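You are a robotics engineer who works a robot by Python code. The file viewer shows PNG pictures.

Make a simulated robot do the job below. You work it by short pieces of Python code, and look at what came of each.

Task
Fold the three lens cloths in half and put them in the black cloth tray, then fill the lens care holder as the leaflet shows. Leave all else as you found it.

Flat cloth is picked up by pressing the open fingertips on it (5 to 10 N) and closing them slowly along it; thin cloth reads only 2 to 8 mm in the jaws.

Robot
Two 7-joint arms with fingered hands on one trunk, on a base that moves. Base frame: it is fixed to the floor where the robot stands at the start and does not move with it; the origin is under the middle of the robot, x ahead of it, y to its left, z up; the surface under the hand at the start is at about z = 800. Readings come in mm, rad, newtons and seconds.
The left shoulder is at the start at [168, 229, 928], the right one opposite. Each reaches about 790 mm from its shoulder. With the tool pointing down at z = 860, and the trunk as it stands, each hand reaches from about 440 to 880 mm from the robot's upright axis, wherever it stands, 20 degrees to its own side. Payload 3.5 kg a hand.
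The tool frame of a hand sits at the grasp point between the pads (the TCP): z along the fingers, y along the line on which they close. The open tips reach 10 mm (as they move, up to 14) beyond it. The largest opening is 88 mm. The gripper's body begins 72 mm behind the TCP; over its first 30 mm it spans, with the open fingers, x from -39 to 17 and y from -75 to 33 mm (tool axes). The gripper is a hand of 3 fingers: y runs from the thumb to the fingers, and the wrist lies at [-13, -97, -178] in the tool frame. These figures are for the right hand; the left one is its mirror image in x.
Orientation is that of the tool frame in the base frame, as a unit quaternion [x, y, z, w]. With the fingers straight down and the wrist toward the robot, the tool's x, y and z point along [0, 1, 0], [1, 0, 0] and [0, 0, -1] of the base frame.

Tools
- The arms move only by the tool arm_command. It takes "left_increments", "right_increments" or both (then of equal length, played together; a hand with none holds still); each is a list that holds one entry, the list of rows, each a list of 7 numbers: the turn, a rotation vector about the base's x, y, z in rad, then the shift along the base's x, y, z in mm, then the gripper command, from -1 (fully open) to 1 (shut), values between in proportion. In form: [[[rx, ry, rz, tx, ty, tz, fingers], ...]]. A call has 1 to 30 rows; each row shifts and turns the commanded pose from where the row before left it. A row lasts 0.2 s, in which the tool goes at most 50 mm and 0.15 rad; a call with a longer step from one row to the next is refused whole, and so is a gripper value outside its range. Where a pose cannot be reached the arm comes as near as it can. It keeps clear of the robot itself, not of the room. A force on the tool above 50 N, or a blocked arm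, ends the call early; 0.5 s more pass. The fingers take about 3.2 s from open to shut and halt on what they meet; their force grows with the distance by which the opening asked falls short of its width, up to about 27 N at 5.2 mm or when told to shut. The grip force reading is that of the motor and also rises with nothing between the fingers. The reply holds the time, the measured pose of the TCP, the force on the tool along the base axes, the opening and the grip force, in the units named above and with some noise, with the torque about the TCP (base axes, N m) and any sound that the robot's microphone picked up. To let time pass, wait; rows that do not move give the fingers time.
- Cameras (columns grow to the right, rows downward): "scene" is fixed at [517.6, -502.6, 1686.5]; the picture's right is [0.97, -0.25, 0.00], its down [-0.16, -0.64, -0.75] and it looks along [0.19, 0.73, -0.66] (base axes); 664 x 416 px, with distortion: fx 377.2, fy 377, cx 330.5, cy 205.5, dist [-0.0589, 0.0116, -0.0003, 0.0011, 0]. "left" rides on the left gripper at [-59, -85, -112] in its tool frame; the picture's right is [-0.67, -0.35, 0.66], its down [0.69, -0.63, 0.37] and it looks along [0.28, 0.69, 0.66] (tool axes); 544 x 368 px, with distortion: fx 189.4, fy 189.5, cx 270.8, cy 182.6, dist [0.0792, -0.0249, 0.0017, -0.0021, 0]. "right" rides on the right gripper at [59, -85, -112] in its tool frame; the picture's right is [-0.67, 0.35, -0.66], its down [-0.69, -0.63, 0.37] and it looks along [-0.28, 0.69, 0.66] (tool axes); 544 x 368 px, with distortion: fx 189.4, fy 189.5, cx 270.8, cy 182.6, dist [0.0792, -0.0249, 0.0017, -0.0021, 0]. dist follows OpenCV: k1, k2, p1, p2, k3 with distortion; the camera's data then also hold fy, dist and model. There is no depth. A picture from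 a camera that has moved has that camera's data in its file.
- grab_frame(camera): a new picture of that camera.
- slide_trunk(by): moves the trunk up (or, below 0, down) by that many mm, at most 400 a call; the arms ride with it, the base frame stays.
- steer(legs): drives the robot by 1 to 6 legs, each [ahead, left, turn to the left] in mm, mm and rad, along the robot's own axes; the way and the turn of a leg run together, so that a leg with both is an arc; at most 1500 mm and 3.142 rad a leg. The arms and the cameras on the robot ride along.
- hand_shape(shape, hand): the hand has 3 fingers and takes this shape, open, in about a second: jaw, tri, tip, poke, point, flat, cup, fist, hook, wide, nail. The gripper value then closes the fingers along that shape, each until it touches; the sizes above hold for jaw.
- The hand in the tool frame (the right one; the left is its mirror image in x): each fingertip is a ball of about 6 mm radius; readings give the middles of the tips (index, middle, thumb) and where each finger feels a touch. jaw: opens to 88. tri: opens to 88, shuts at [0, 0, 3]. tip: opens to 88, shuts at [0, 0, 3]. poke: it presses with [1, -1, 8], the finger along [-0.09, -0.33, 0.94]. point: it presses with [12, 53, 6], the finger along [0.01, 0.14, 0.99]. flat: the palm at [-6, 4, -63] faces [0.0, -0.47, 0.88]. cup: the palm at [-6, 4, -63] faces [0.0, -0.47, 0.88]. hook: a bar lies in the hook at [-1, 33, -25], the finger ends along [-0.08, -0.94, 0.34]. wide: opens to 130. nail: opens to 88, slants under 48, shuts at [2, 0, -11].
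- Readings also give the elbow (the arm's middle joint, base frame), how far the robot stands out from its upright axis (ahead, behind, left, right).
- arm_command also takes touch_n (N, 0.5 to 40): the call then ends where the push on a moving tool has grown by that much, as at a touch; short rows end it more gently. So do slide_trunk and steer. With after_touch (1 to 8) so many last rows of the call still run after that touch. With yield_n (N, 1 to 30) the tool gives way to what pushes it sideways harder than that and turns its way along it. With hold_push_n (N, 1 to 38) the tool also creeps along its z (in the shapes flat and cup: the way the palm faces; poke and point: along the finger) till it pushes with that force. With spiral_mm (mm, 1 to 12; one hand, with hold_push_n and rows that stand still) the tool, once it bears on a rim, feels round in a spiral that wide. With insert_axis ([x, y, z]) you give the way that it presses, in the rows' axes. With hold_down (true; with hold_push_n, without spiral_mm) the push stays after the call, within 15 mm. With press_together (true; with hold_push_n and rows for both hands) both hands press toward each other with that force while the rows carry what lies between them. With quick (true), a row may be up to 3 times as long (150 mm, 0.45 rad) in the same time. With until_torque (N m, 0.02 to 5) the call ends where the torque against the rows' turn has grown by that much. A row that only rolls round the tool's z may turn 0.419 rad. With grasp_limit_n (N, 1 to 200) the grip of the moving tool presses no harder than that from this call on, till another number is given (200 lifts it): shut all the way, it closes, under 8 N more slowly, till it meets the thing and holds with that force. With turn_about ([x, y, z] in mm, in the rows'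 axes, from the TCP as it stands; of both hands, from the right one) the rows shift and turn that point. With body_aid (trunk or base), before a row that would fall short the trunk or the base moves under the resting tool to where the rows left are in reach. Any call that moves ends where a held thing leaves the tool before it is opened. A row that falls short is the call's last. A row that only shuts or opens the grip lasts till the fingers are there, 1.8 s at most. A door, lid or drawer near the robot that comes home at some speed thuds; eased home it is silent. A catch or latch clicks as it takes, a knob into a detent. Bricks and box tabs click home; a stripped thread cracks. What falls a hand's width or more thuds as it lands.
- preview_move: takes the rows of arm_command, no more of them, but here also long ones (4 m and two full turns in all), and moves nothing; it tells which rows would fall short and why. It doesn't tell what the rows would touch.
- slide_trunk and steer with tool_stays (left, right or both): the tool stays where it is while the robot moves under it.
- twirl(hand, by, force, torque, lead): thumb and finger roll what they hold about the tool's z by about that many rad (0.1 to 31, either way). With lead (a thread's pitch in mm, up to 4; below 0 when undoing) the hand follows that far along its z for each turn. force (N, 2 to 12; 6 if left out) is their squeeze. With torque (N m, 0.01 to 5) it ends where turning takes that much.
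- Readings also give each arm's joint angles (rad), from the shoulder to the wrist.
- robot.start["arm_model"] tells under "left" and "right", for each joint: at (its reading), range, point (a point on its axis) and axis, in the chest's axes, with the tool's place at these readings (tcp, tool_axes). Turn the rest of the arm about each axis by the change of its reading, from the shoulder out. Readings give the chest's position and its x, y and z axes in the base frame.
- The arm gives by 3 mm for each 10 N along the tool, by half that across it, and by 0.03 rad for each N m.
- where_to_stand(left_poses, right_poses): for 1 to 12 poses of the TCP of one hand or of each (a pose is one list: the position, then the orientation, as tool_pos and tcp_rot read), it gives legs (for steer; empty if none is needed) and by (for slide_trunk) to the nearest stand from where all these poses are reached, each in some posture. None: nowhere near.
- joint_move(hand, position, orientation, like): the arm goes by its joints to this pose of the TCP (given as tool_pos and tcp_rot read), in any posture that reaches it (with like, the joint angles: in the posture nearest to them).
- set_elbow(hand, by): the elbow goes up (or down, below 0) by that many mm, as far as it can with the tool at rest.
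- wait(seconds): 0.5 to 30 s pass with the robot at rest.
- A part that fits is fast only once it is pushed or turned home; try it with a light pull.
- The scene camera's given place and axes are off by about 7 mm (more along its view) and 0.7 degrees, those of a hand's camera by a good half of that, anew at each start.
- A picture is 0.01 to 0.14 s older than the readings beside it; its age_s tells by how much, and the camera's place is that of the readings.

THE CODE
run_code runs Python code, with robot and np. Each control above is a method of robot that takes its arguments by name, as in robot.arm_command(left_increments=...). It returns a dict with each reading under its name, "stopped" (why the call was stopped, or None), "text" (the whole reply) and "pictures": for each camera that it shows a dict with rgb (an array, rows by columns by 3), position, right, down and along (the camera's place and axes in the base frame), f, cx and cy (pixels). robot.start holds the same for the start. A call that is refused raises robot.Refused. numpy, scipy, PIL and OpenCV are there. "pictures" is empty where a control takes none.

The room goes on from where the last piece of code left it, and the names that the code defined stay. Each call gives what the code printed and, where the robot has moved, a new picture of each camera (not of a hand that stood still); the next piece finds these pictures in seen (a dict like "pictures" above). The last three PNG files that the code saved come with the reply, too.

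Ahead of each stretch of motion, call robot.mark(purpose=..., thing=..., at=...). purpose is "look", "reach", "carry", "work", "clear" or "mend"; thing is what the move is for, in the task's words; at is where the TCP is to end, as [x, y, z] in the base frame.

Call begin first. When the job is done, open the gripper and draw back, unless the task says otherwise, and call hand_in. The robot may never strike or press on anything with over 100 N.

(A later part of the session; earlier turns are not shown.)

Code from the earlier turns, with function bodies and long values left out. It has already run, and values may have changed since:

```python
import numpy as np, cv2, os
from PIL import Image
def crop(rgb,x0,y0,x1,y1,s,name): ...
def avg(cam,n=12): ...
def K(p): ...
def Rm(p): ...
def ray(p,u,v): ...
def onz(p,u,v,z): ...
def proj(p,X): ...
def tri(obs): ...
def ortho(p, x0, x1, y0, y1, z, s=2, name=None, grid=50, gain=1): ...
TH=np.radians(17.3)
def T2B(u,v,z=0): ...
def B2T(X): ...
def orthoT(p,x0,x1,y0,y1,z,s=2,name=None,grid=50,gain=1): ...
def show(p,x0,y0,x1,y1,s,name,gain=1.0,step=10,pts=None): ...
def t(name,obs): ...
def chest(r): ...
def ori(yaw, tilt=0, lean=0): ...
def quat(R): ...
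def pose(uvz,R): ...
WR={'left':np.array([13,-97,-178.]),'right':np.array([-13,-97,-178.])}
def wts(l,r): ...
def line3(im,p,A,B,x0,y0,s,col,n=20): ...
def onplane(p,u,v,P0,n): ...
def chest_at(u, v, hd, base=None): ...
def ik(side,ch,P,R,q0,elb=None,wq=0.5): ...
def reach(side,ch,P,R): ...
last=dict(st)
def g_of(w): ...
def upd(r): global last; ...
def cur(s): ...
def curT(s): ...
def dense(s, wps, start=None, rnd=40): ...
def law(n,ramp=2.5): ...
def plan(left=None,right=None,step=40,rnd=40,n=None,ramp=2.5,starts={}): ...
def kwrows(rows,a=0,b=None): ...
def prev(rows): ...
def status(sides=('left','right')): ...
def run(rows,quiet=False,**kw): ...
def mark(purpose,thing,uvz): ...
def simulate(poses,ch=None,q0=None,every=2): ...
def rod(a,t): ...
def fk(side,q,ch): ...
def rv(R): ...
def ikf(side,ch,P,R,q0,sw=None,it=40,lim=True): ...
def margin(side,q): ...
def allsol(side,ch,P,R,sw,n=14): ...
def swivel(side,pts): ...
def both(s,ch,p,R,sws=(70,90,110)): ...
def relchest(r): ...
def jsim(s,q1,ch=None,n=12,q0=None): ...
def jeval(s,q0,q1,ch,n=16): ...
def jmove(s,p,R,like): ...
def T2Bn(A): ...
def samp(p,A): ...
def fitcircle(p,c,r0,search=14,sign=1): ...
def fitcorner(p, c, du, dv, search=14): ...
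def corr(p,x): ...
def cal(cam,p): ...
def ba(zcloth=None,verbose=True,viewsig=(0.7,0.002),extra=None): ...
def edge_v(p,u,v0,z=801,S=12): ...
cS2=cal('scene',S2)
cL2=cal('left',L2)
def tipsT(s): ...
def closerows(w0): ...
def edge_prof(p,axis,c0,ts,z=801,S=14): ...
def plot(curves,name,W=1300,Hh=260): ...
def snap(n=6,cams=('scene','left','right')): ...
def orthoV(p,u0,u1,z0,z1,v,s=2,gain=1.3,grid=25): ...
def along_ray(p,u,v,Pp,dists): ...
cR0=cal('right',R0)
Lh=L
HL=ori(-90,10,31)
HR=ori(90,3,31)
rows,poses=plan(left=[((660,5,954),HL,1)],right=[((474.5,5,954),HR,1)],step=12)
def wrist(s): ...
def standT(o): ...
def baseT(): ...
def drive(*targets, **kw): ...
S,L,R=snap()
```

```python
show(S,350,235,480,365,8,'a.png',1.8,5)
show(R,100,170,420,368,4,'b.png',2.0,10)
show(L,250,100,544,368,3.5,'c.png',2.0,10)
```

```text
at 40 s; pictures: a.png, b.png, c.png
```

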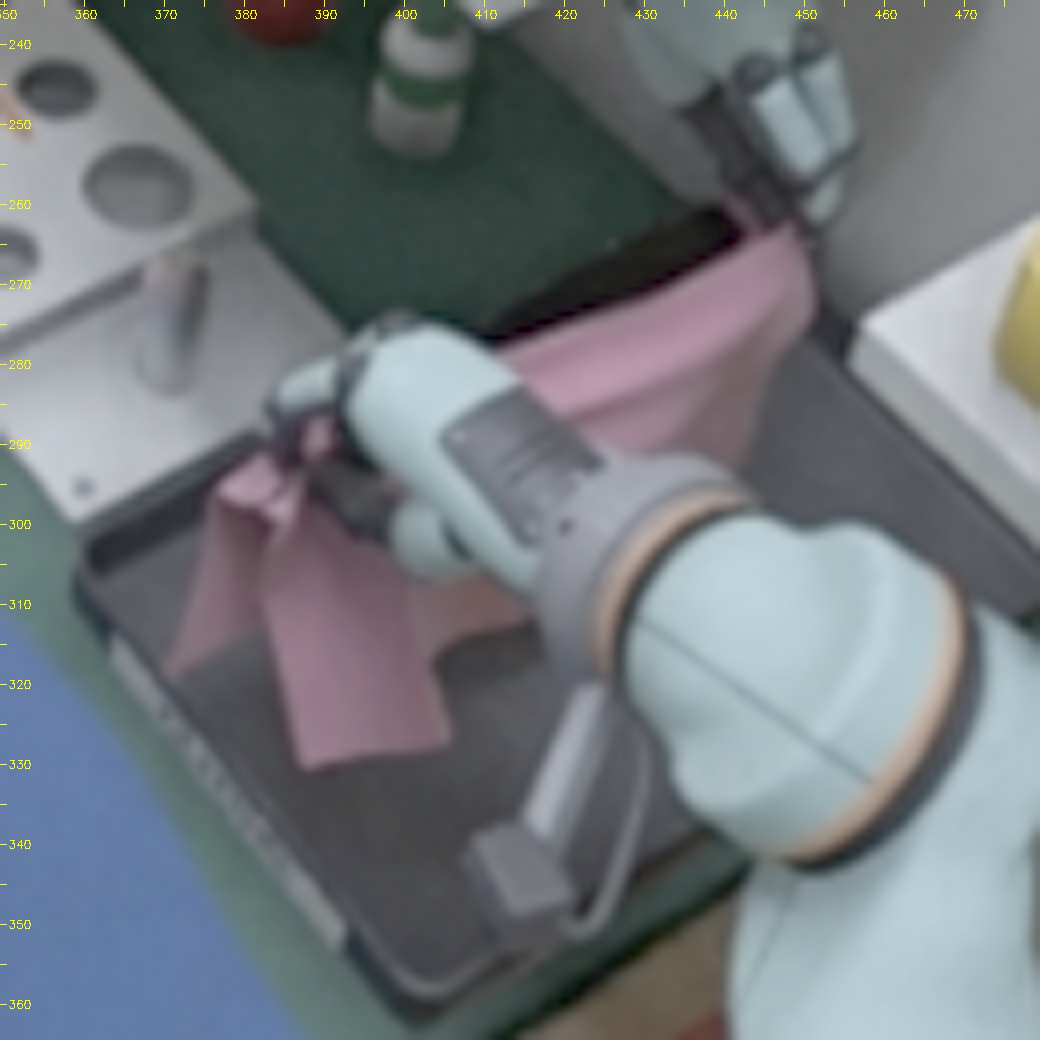

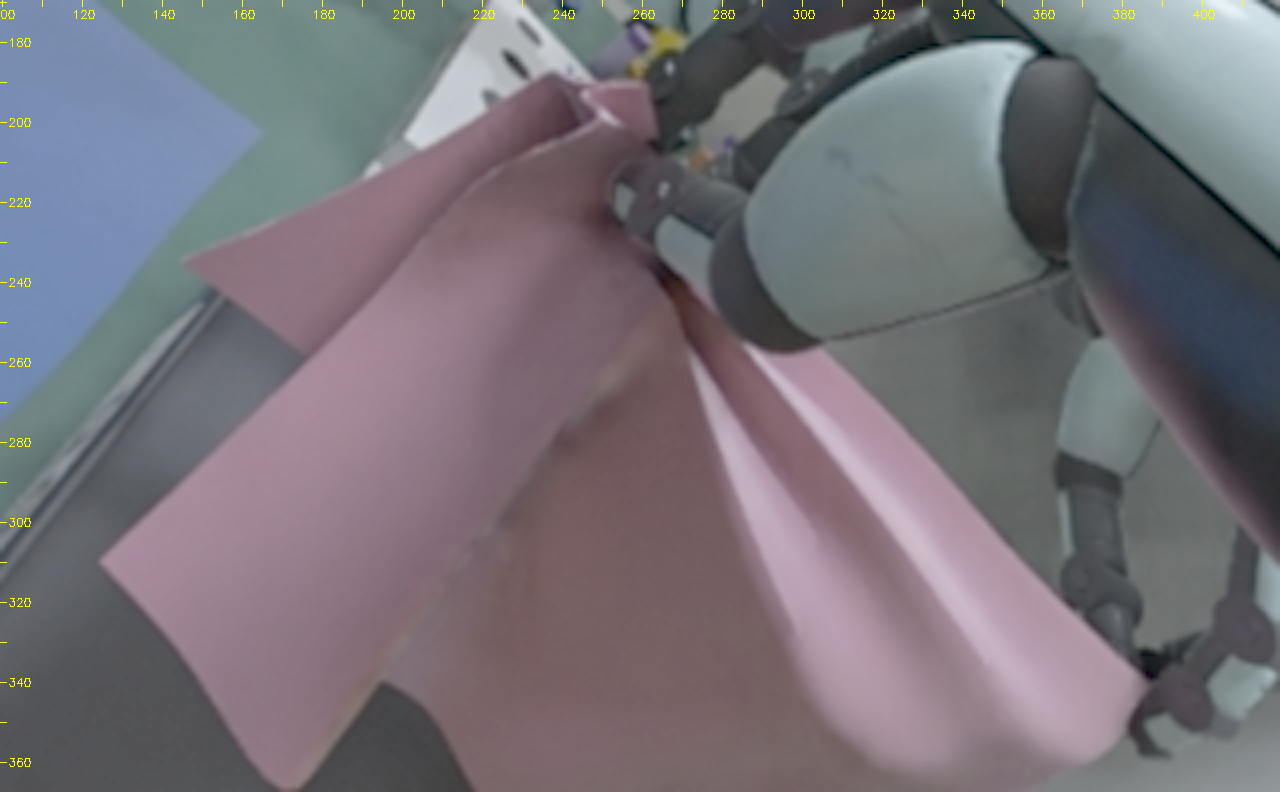

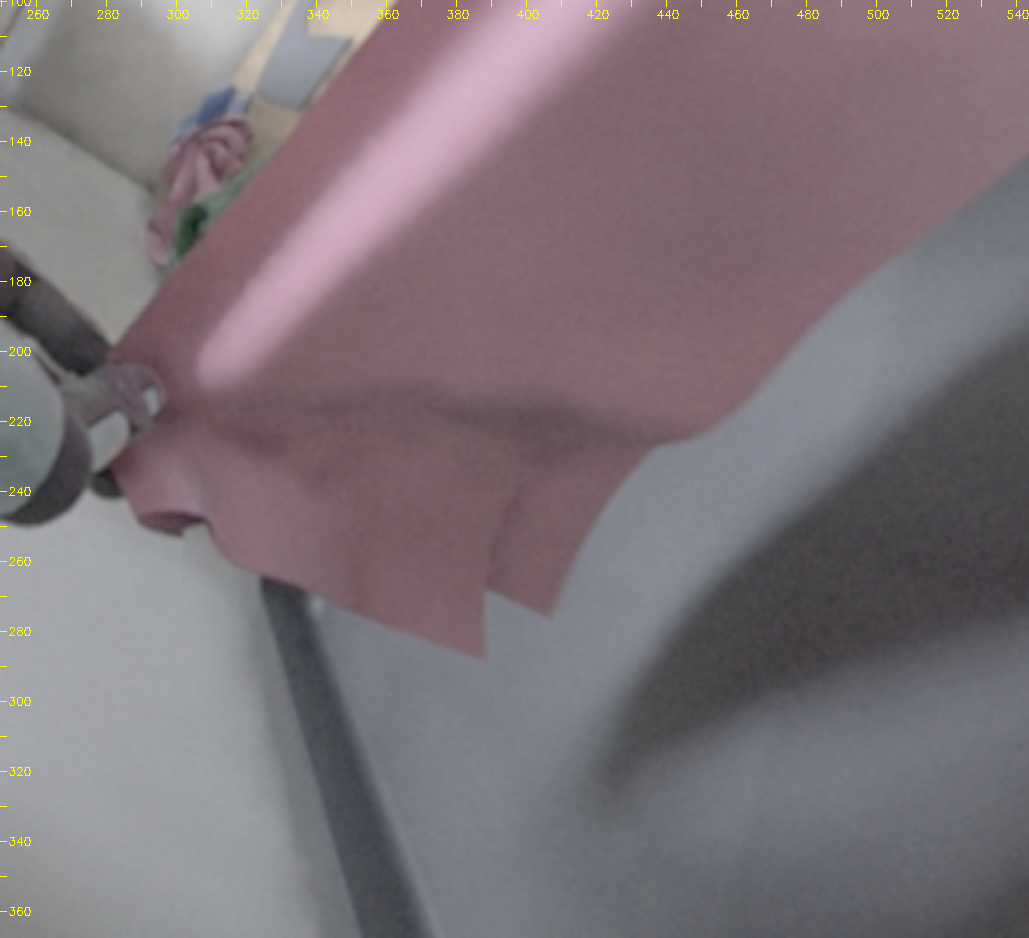

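```python
t('near left',[(S,369.5,319),(R,145,235.5)])
t('near right',[(S,387.5,330.5),(R,124.5,310)])
t('flute',[(S,405.5,327.5),(R,172,367)])
t('valley',[(S,403,317),(R,196,340)])
print('far a'); along_ray(L,388,288,(925,-268,952),(-280,-270,-260,-250))
print('far b'); along_ray(L,407,276,(925,-268,952),(-280,-270,-260,-250))
print('mid'); along_ray(L,500,178,(830,-268,952),(-280,-270,-260,-250))
```

```text
near left [ 695. -253.  864.] [array([-0.1,  0.3]), array([ 1. , -0.1])]
near right [ 720. -297.  852.] [array([-0.1,  0.2]), array([ 0.8, -0.3])]
flute [ 754. -321.  872.] [array([ 0.5, -0.1]), array([-1.4, -1.5])]
valley [ 781. -285.  847.] [array([ 0.7, -0.1]), array([-1.4, -1.7])]
far a
  v -280 [ 939. -280.  830.] dist 123
  v -270 [ 933. -270.  842.] dist 110
  v -260 [ 928. -260.  854.] dist 98
  v -250 [ 922. -250.  866.] dist 88
far b
  v -280 [ 919. -280.  827.] dist 126
  v -270 [ 915. -270.  839.] dist 113
  v -260 [ 911. -260.  852.] dist 102
  v -250 [ 907. -250.  864.] dist 92
mid
  v -280 [ 821. -280.  842.] dist 111
  v -270 [ 824. -270.  853.] dist 99
  v -260 [ 827. -260.  865.] dist 88
  v -250 [ 830. -250.  876.] dist 78
at 40 s; pictures: none, as the robot has not moved
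```

```python
uL,uR=955,771.5
def LW(v,z,lean,g=1,du=0): return ((uL+du,v,z),ori(-90,10,lean),g)
def RW(v,z,lean,g=1,du=0): return ((uR+du,v,z),ori(90,3,lean),g)
way=[(-342,940,28),(-340,912,22),(-290,868,13),(-216,824,3)]
mark('carry','pink lens cloth',(uL,-216,824))
rows,poses=plan(left=[LW(*w) for w in way],right=[RW(*w) for w in way],step=17,rnd=20)
prev(rows)
print([round(B2T(p+r@WR['left'])[2]) for p,r in poses['left']]); print([round(B2T(p+r@WR['right'])[2]) for p,r in poses['right']])
print([round(np.linalg.norm(a[0]-b[0]),1) for a,b in zip(poses['left'],poses['right'])])
print([np.round(B2T(a[0]-b[0])[1:]).tolist() for a,b in zip(poses['left'],poses['right'])])
```

```text
preview: 18 rows every row is in reach
left fingertips at the last pose, as now bent (base frame): [[978.0, 69.0, 822.0], [980.0, 90.0, 825.0], [972.0, 76.0, 824.0]]
right fingertips at the last pose, as now bent (base frame): [[789.0, 28.0, 821.0], [811.0, 21.0, 823.0], [797.0, 19.0, 824.0]]
[1057, 1056, 1055, 1054, 1053, 1049, 1046, 1041, 1035, 1030, 1025, 1020, 1015, 1011, 1006, 1001, 998, 996]
[1057, 1056, 1055, 1054, 1053, 1049, 1046, 1041, 1036, 1031, 1025, 1020, 1016, 1011, 1007, 1002, 999, 997]
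[np.float64(185.6), np.float64(185.3), np.float64(184.9), np.float64(184.5), np.float64(184.1), np.float64(183.7), np.float64(183.5), np.float64(183.5), np.float64(183.5), np.float64(183.5), np.float64(183.5), np.float64(183.5), np.float64(183.5), np.float64(183.5), np.float64(183.5), np.float64(183.5), np.float64(183.5), np.float64(183.5)]
[[-0.0, 0.0], [-0.0, 0.0], [-0.0, 0.0], [-1.0, -0.0], [-1.0, -0.0], [-0.0, -0.0], [0.0, -1.0], [0.0, -0.0], [0.0, -0.0], [0.0, -0.0], [0.0, -0.0], [0.0, -0.0], [0.0, -0.0], [0.0, -0.0], [0.0, -0.0], [0.0, -0.0], [0.0, -0.0], [0.0, 0.0]]
at 40 s; pictures: scene
```

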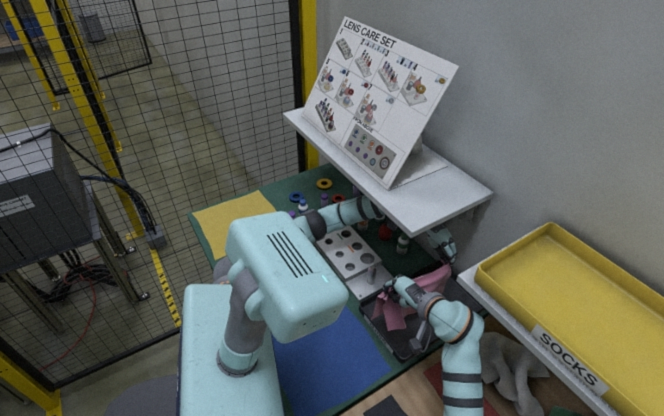

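```python
run(rows)
S,L,R=snap()
def trayview(cams,name='a.png',z=806,gain=1.8):
    Image.fromarray(np.hstack([orthoT(p,690,1030,-390,-150,z,2,None,gain=gain,grid=25) for p in cams])).save(name)
trayview([S,L,R])
```

```text
>> left joints allow a turn about the tool's z of: [3.665, -1.745] | right joints allow a turn about the tool's z of: [0.524, -0.698]
t 43.5 stopped None base [ 262. -272.] -17.2 chest [400.1, -179.8, 1025.3]
  left [ 954.7 -216.4  823.3] F [-3.7 -0.8  0.2] w 2.3 gf 27.0 elbow [706.  54. 934.] q [ 1.11  1.03 -0.46  1.41  2.04 -1.5  -0.49]
  right [ 772.1 -216.9  823.4] F [ 3.  -0.2 -0.2] w 3.0 gf 27.0 elbow [ 608. -558.  962.] q [ 1.66  0.2  -1.05  1.3  -1.93  1.3   2.2 ]
at 43 s; pictures: scene, right, left, a.png
```

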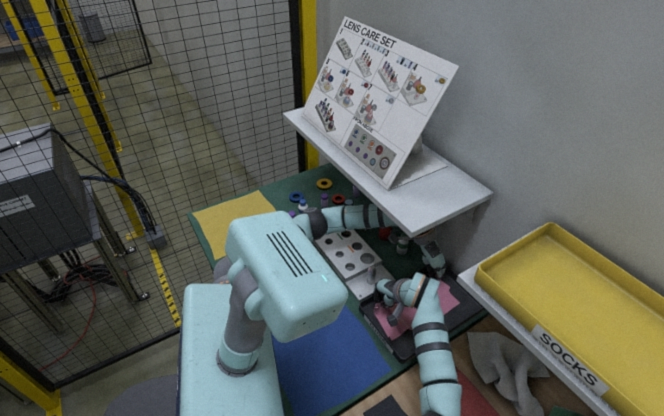

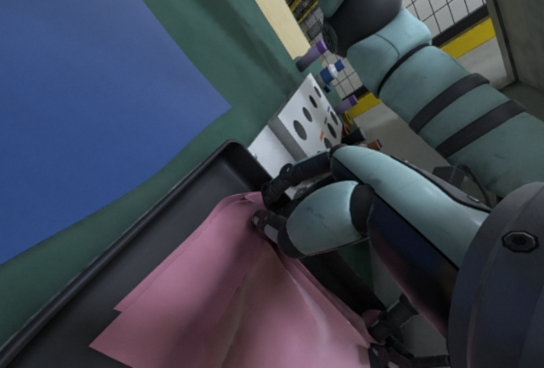

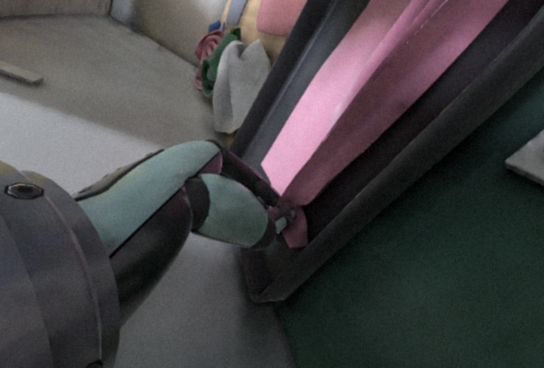

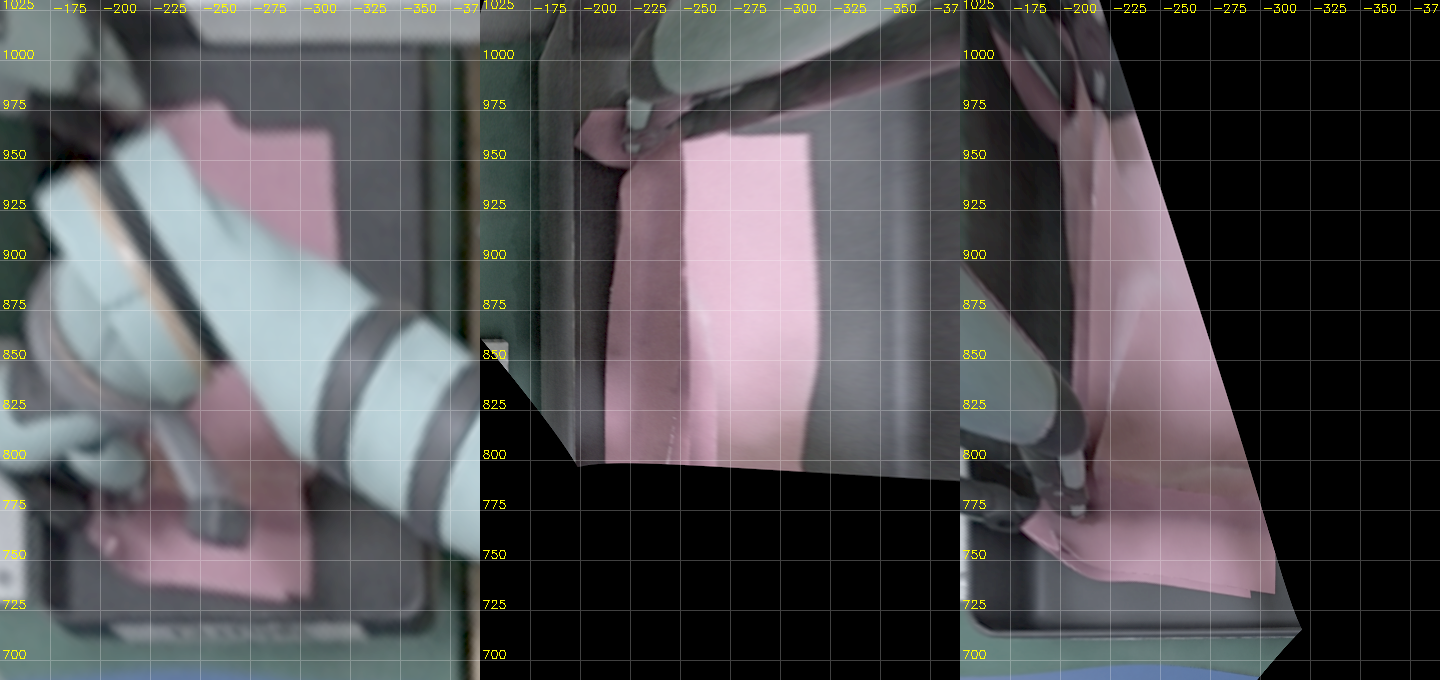

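```python
gr=g_of(28)
mark('clear','pink lens cloth',(uL,-214,870))
o=[[0,0,0,0,0,0,gr]]
rows,poses=plan(left=[LW(-212,835,3,gr),LW(-214,872,5,gr)],right=[RW(-212,835,3,gr),RW(-214,872,5,gr)],step=14)
for s in rows:
    for x in rows[s]: x[6]=gr
    rows[s]=o+rows[s]
run(rows)
S,L,R=snap()
trayview([S,L,R])
show(R,100,150,420,368,4,'b.png',2.0,10)
```

```text
>> left joints allow a turn about the tool's z of: [1.222, -2.443] | right joints allow a turn about the tool's z of: [0.524, -0.698]
t 46.4 stopped None base [ 262. -272.] -17.2 chest [400.3, -180.0, 1025.3]
  left [ 955.5 -213.6  872.7] F [ 0.3  1.1 -2.2] w 29.5 gf 0.1 elbow [710.  57. 956.] q [ 1.18  1.08 -0.44  1.42  2.14 -1.56 -0.44]
  right [ 771.4 -213.2  871.9] F [-1.4 -1.2 -1.7] w 28.4 gf 0.0 elbow [ 613. -557.  986.] q [ 1.73  0.22 -1.    1.3  -1.88  1.35  2.21]
at 46 s; pictures: scene, right, left, a.png, b.png
```

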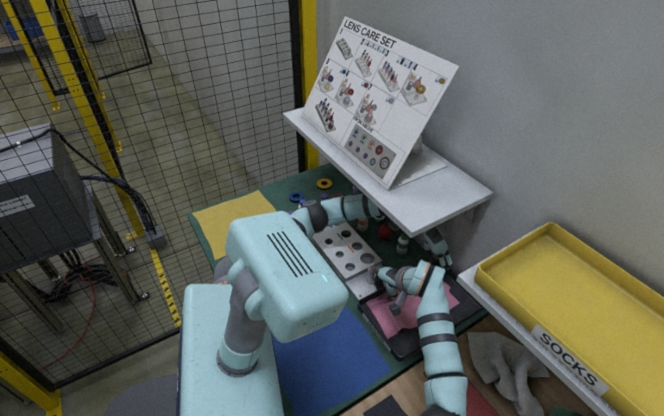

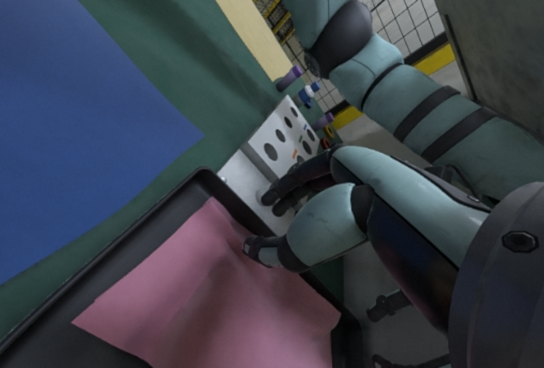

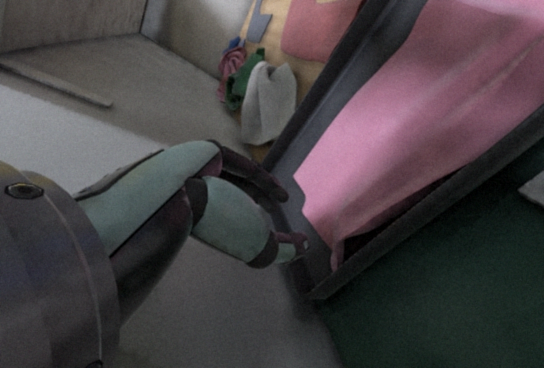

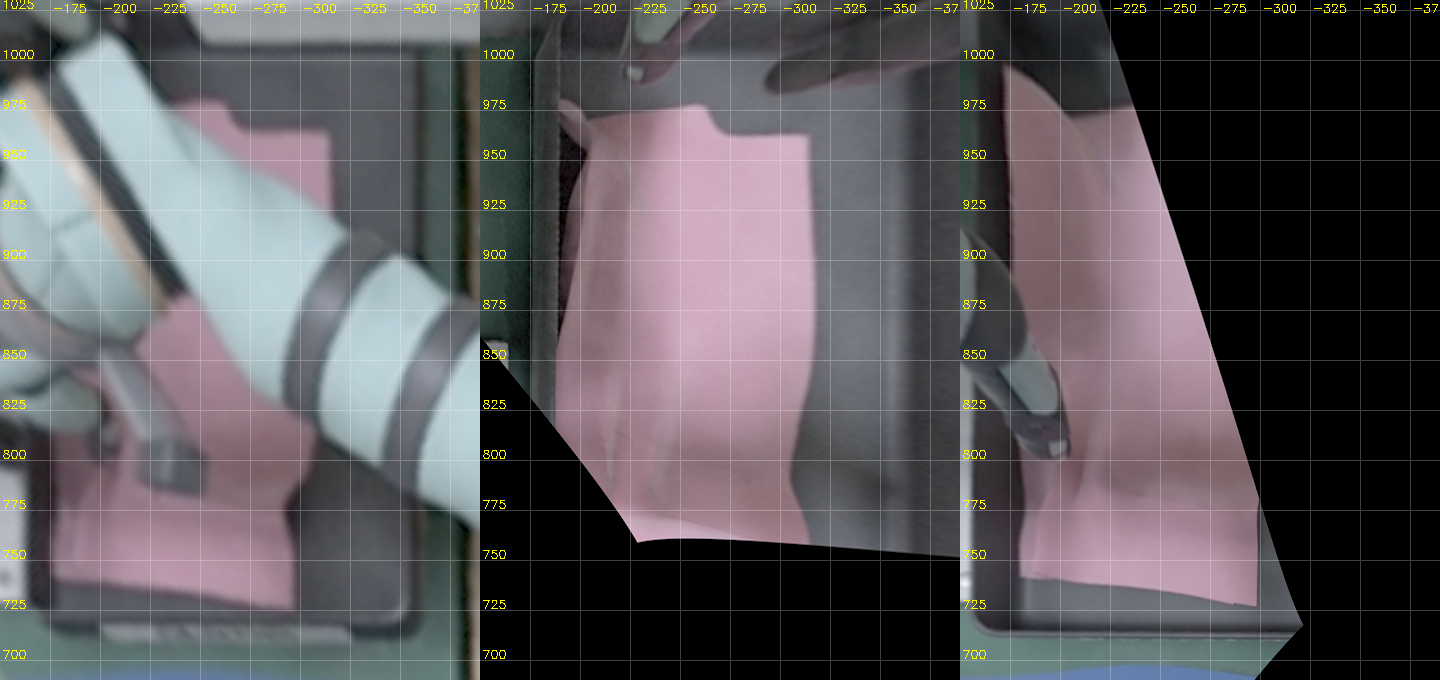

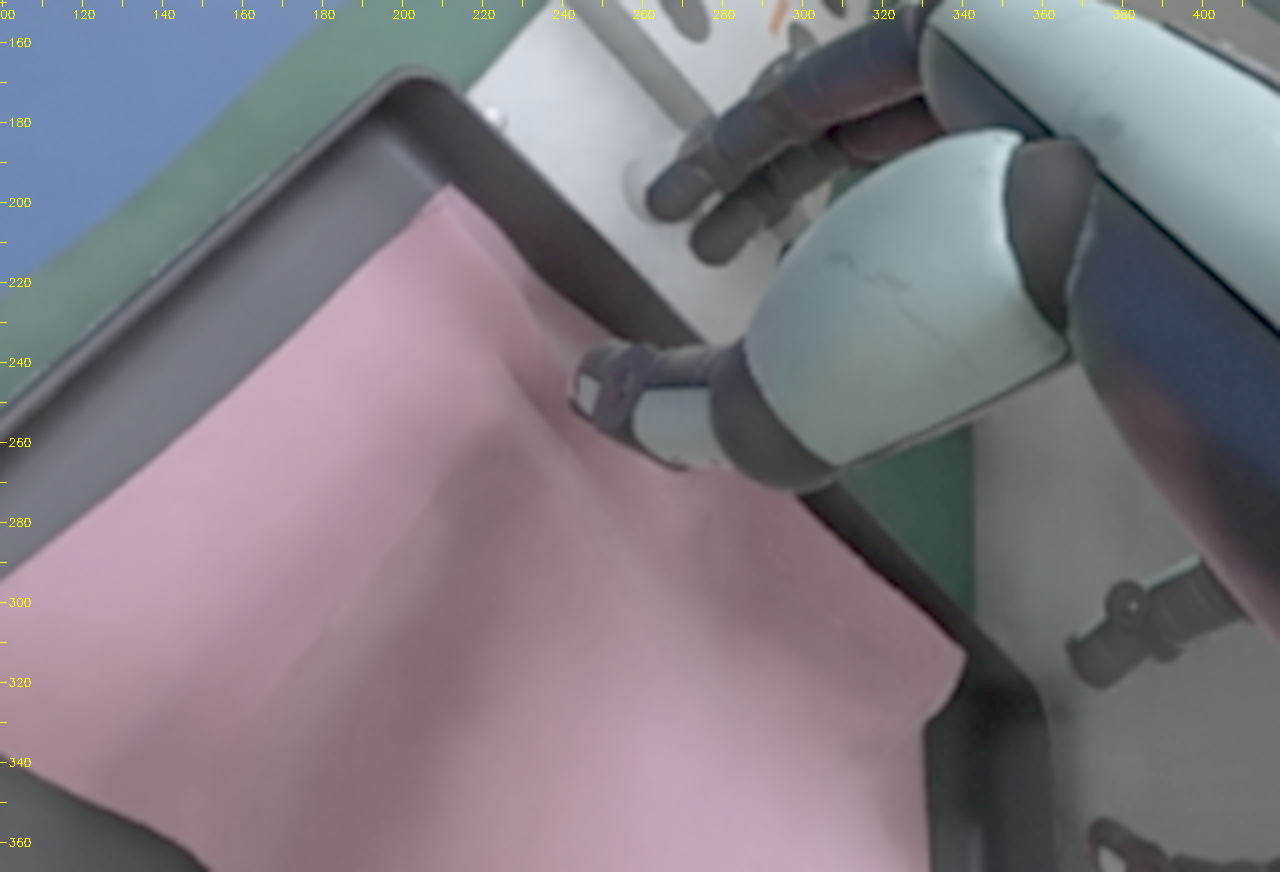

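```python
S,L,R=snap(16)
def enh(p,x0,y0,x1,y1,s,name,lo=1,hi=99.5,step=10):
    q=dict(p); f=p['f32'][y0:y1,x0:x1]; a,b=np.percentile(f,lo),np.percentile(f,hi)
    q['rgb']=np.clip((p['f32']-a)/(b-a)*255,0,255).astype(np.uint8); return show(q,x0,y0,x1,y1,s,name,1.0,step)
enh(L,270,60,480,300,5,'a.png')
enh(S,420,260,480,330,14,'b.png',step=5)
Image.fromarray(orthoT(L,860,1020,-350,-160,805,6,None,gain=1.0,grid=25)).save('c.png')
```

```text
at 46 s; pictures: a.png, b.png, c.png
```

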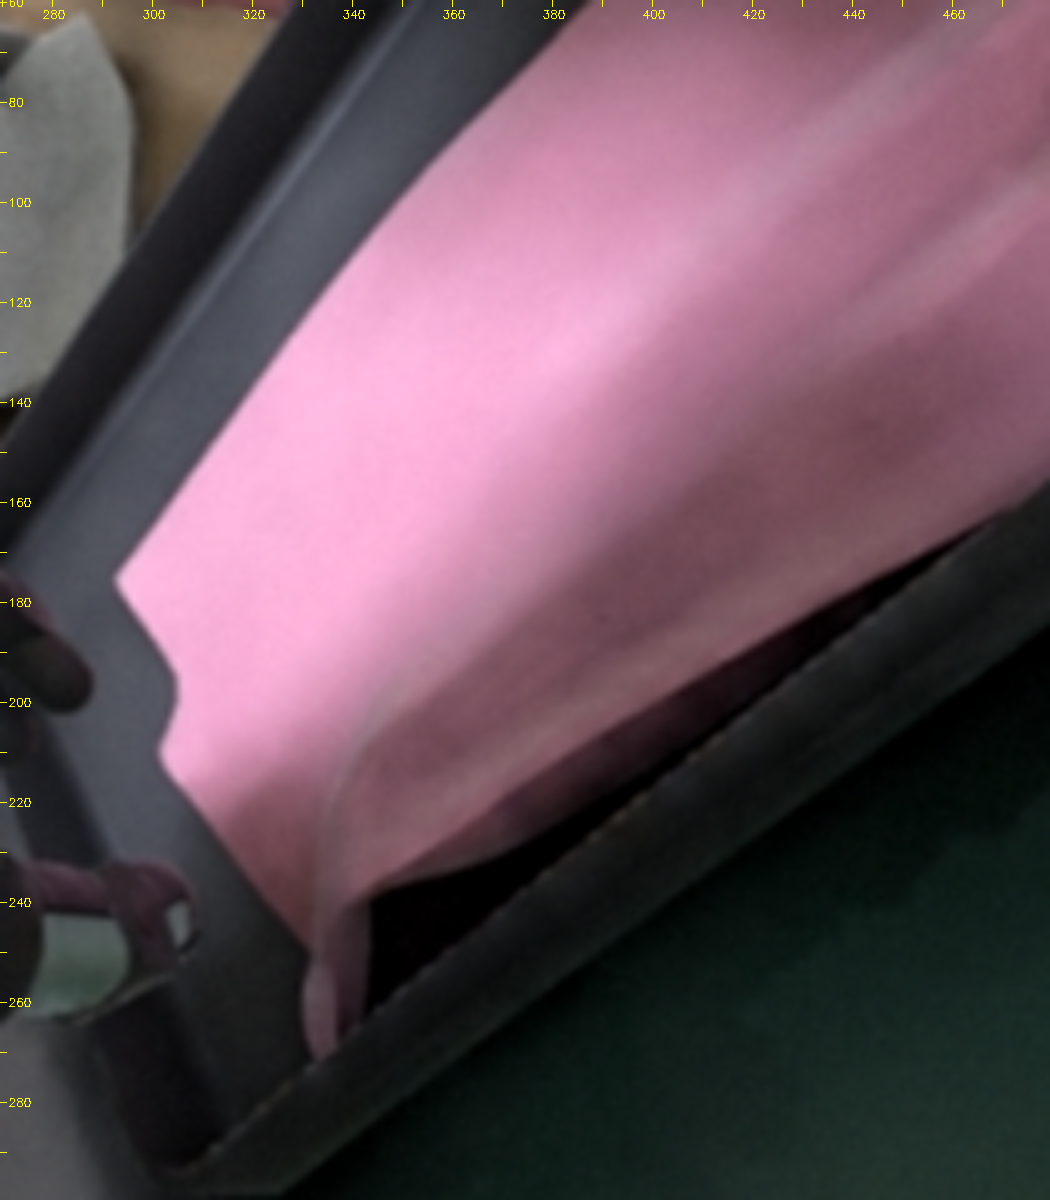

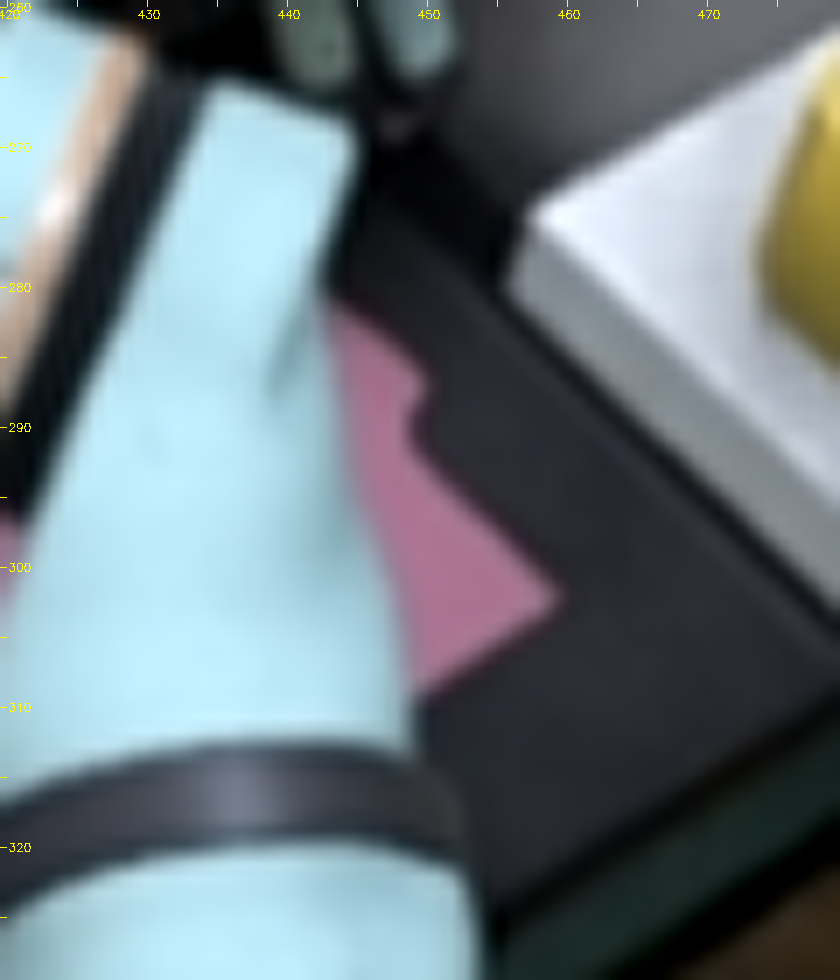

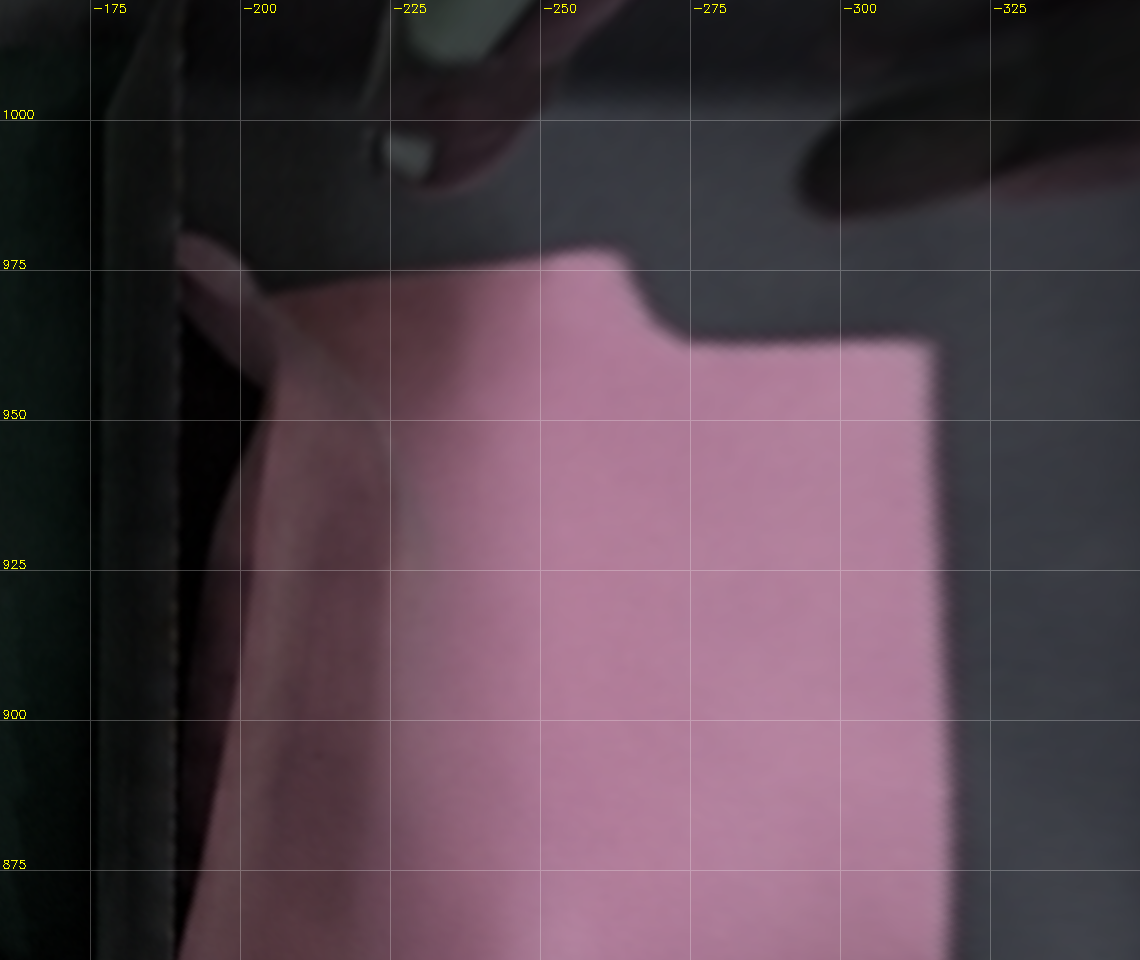

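```python
OL=ori(-90,6,0.7); OR=ori(90,3)
mark('mend','pink lens cloth',(950,-219,812))
rows,poses=plan(left=[((950,-219,835),OL,gr),((950,-219,819),OL,gr)],right=[((772,-219,835),OR,gr),((772,-219,819),OR,gr)],step=16)
run(rows)
pr=[[0,0,0,0,0,-3.,gr]]+[[0,0,0,0,0,0,gr]]*3+[[0,0,0,0,0,0,1.0]]*2
run({'left':pr,'right':pr},hold_push_n=6)
for s in ('left','right'): print(s,np.round(tipsT(s),1))
S,L,R=snap()
trayview([S,L,R])
```

```text
>> left joints allow a turn about the tool's z of: [1.396, -1.745] | right joints allow a turn about the tool's z of: [0.524, -0.698]
t 48.0 stopped None base [ 262. -272.] -17.2 chest [400.2, -180.1, 1025.3]
  left [ 950.  -218.7  818.1] F [-0.4  1.2  1. ] w 29.2 gf 0.1 elbow [712.  45. 939.] q [ 1.16  1.02 -0.51  1.37  2.08 -1.56 -0.43]
  right [ 771.8 -219.   819.6] F [ 0.3 -0.3 -0.4] w 28.2 gf 0.1 elbow [ 610. -553.  970.] q [ 1.69  0.2  -1.09  1.28 -1.94  1.31  2.21]
   >> left joints allow a turn about the tool's z of: [1.396, -1.745] | right joints allow a turn about the tool's z of: [0.524, -0.698]
t 51.7 stopped None base [ 263. -272.] -17.2 chest [398.7, -180.5, 1025.5]
  left [ 949.9 -219.2  814. ] F [-0.7  1.6  6.8] w 0.0 gf 26.8 elbow [711.  44. 936.] q [ 1.15  1.01 -0.51  1.36  2.07 -1.55 -0.44]
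  right [ 771.3 -219.2  815.2] F [-1.1 -0.4  5. ] w 0.0 gf 26.6 elbow [ 609. -553.  967.] q [ 1.68  0.19 -1.09  1.28 -1.94  1.31  2.21]
left [[ 946.  -216.6  810.8]
 [ 959.9 -217.4  812.7]
 [ 951.1 -221.8  812.5]]
right [[ 766.1 -217.1  812. ]
 [ 781.8 -217.6  812.7]
 [ 772.4 -227.8  812.2]]
at 52 s; pictures: scene, right, left, a.png
```

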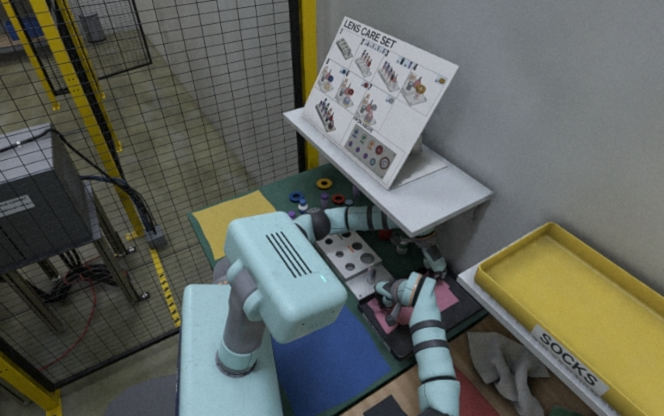

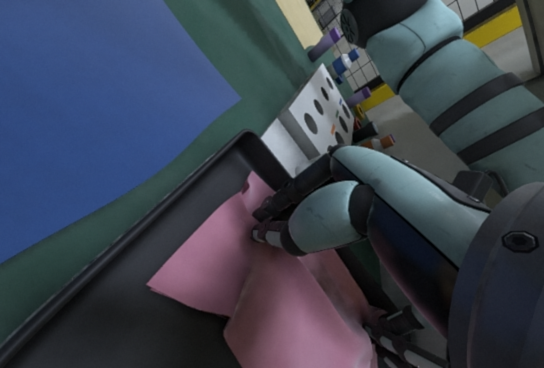

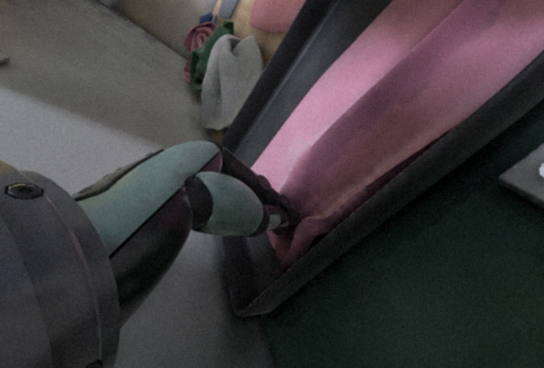

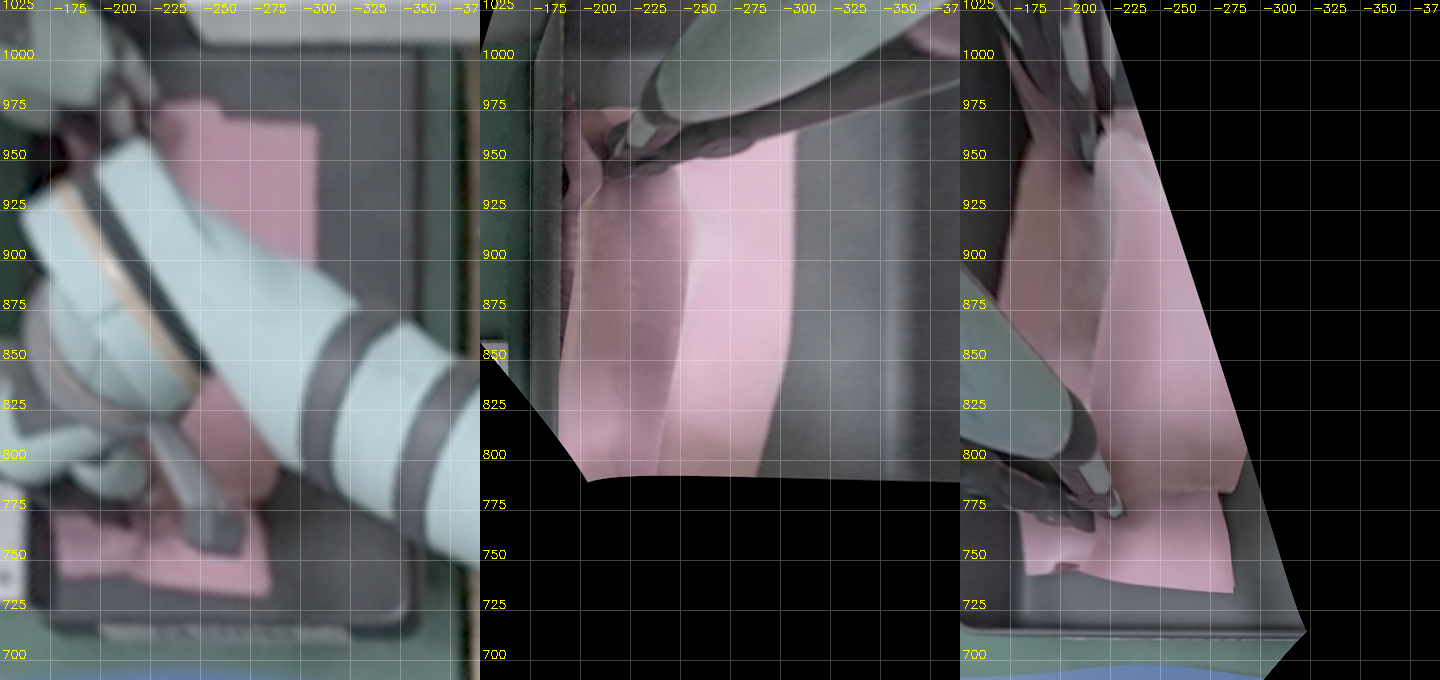

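```python
uL,uR=953,774.5
mark('mend','pink lens cloth',(uL,-270,880))
way=[(-228,840,3),(-270,880,10)]
rows,poses=plan(left=[LW(*w) for w in way],right=[RW(*w) for w in way],step=14,rnd=15)
run(rows)
S,L,R=snap()
a=show(R,100,120,420,368,2.2,None,2.0,0); b=show(L,224,120,544,368,2.2,None,1.8,0)
Image.fromarray(np.hstack([a,b])).save('b.png')
show(S,350,235,480,365,6,'a.png',1.8,5)
```

```text
>> left joints allow a turn about the tool's z of: [1.92, -2.443] | right joints allow a turn about the tool's z of: [0.873, -1.047]
t 54.0 stopped None base [ 262. -272.] -17.2 chest [400.4, -180.3, 1025.3]
  left [ 953.7 -270.2  877.5] F [ 0.5  2.4 -1.7] w 0.0 gf 3.2 elbow [723.  26. 946.] q [ 1.23  0.97 -0.45  1.39  2.09 -1.49 -0.43]
  right [ 775.5 -270.7  877.6] F [-1.  -0.1 -2.2] w 0.0 gf 26.8 elbow [ 600. -612.  971.] q [ 1.63  0.38 -0.94  1.42 -1.8   1.35  2.11]
at 54 s; pictures: scene, right, left, b.png, a.png
```

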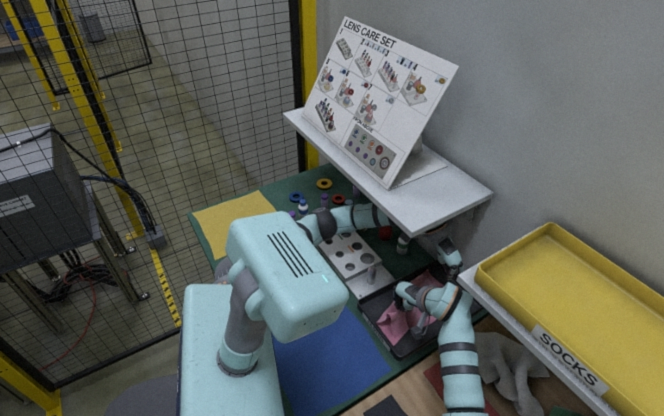

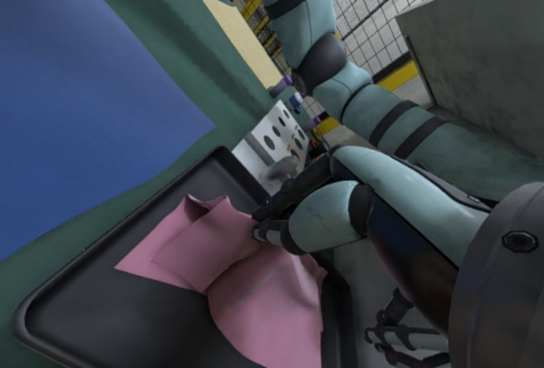

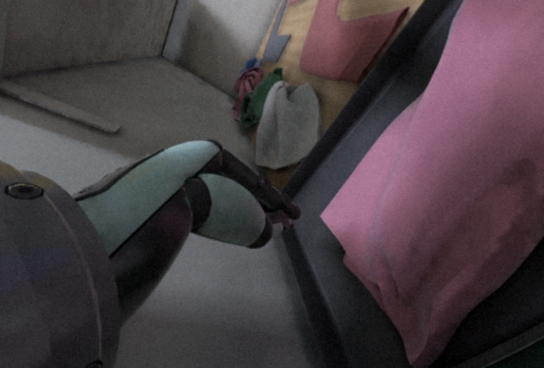

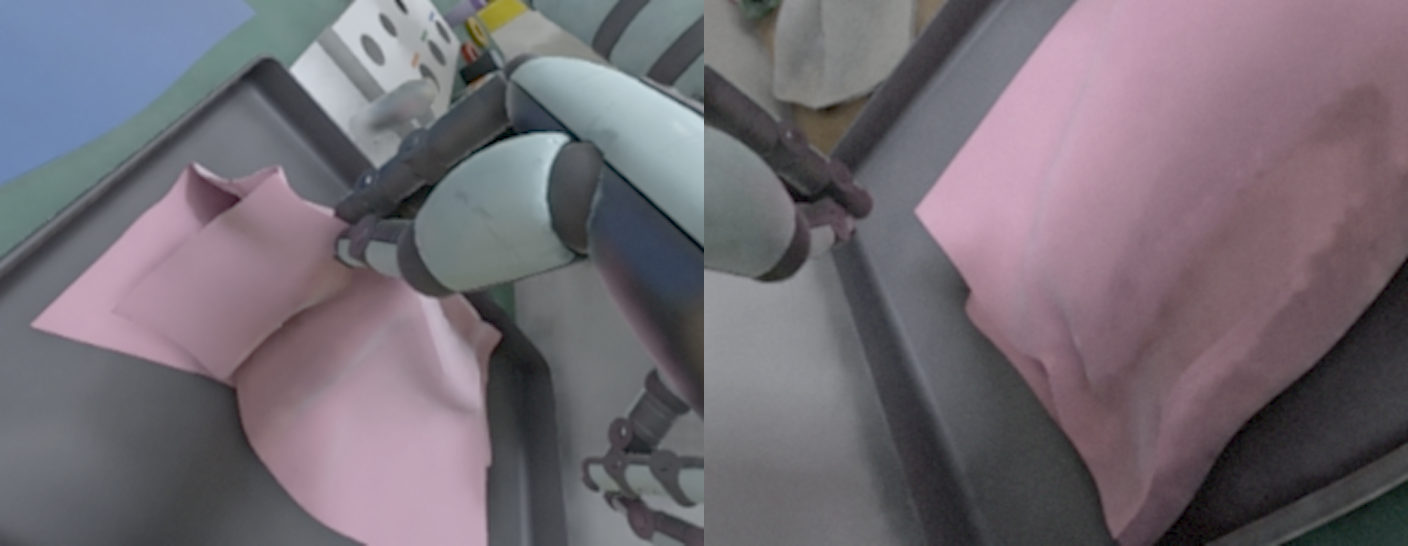

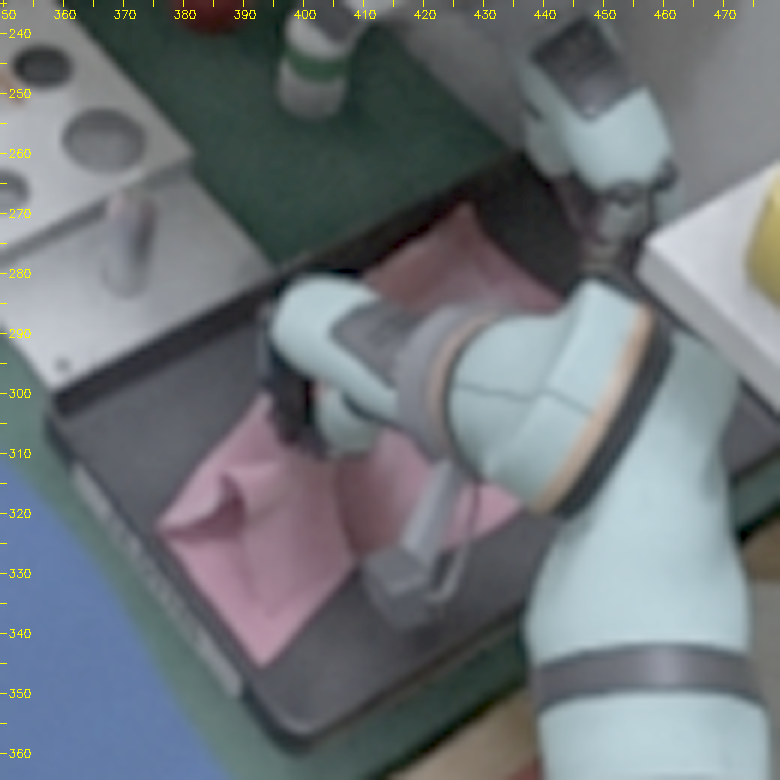

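```python
S,L,R=snap(12)
trayview([S,L,R],'a.png',z=807)
enh(R,100,170,360,368,5,'b.png')
enh(L,290,0,544,368,3.2,'c.png')
print(last['left_fingertips'],last['right_fingertips'])
```

```text
[[-7.6, 0.3, 3.2], [10.1, 2.2, 3.4], [1.9, -0.9, -0.7]] [[4.5, -0.6, 3.5], [-8.7, 2.8, 4.3], [-2.1, -8.1, 2.7]]
at 54 s; pictures: a.png, b.png, c.png
```

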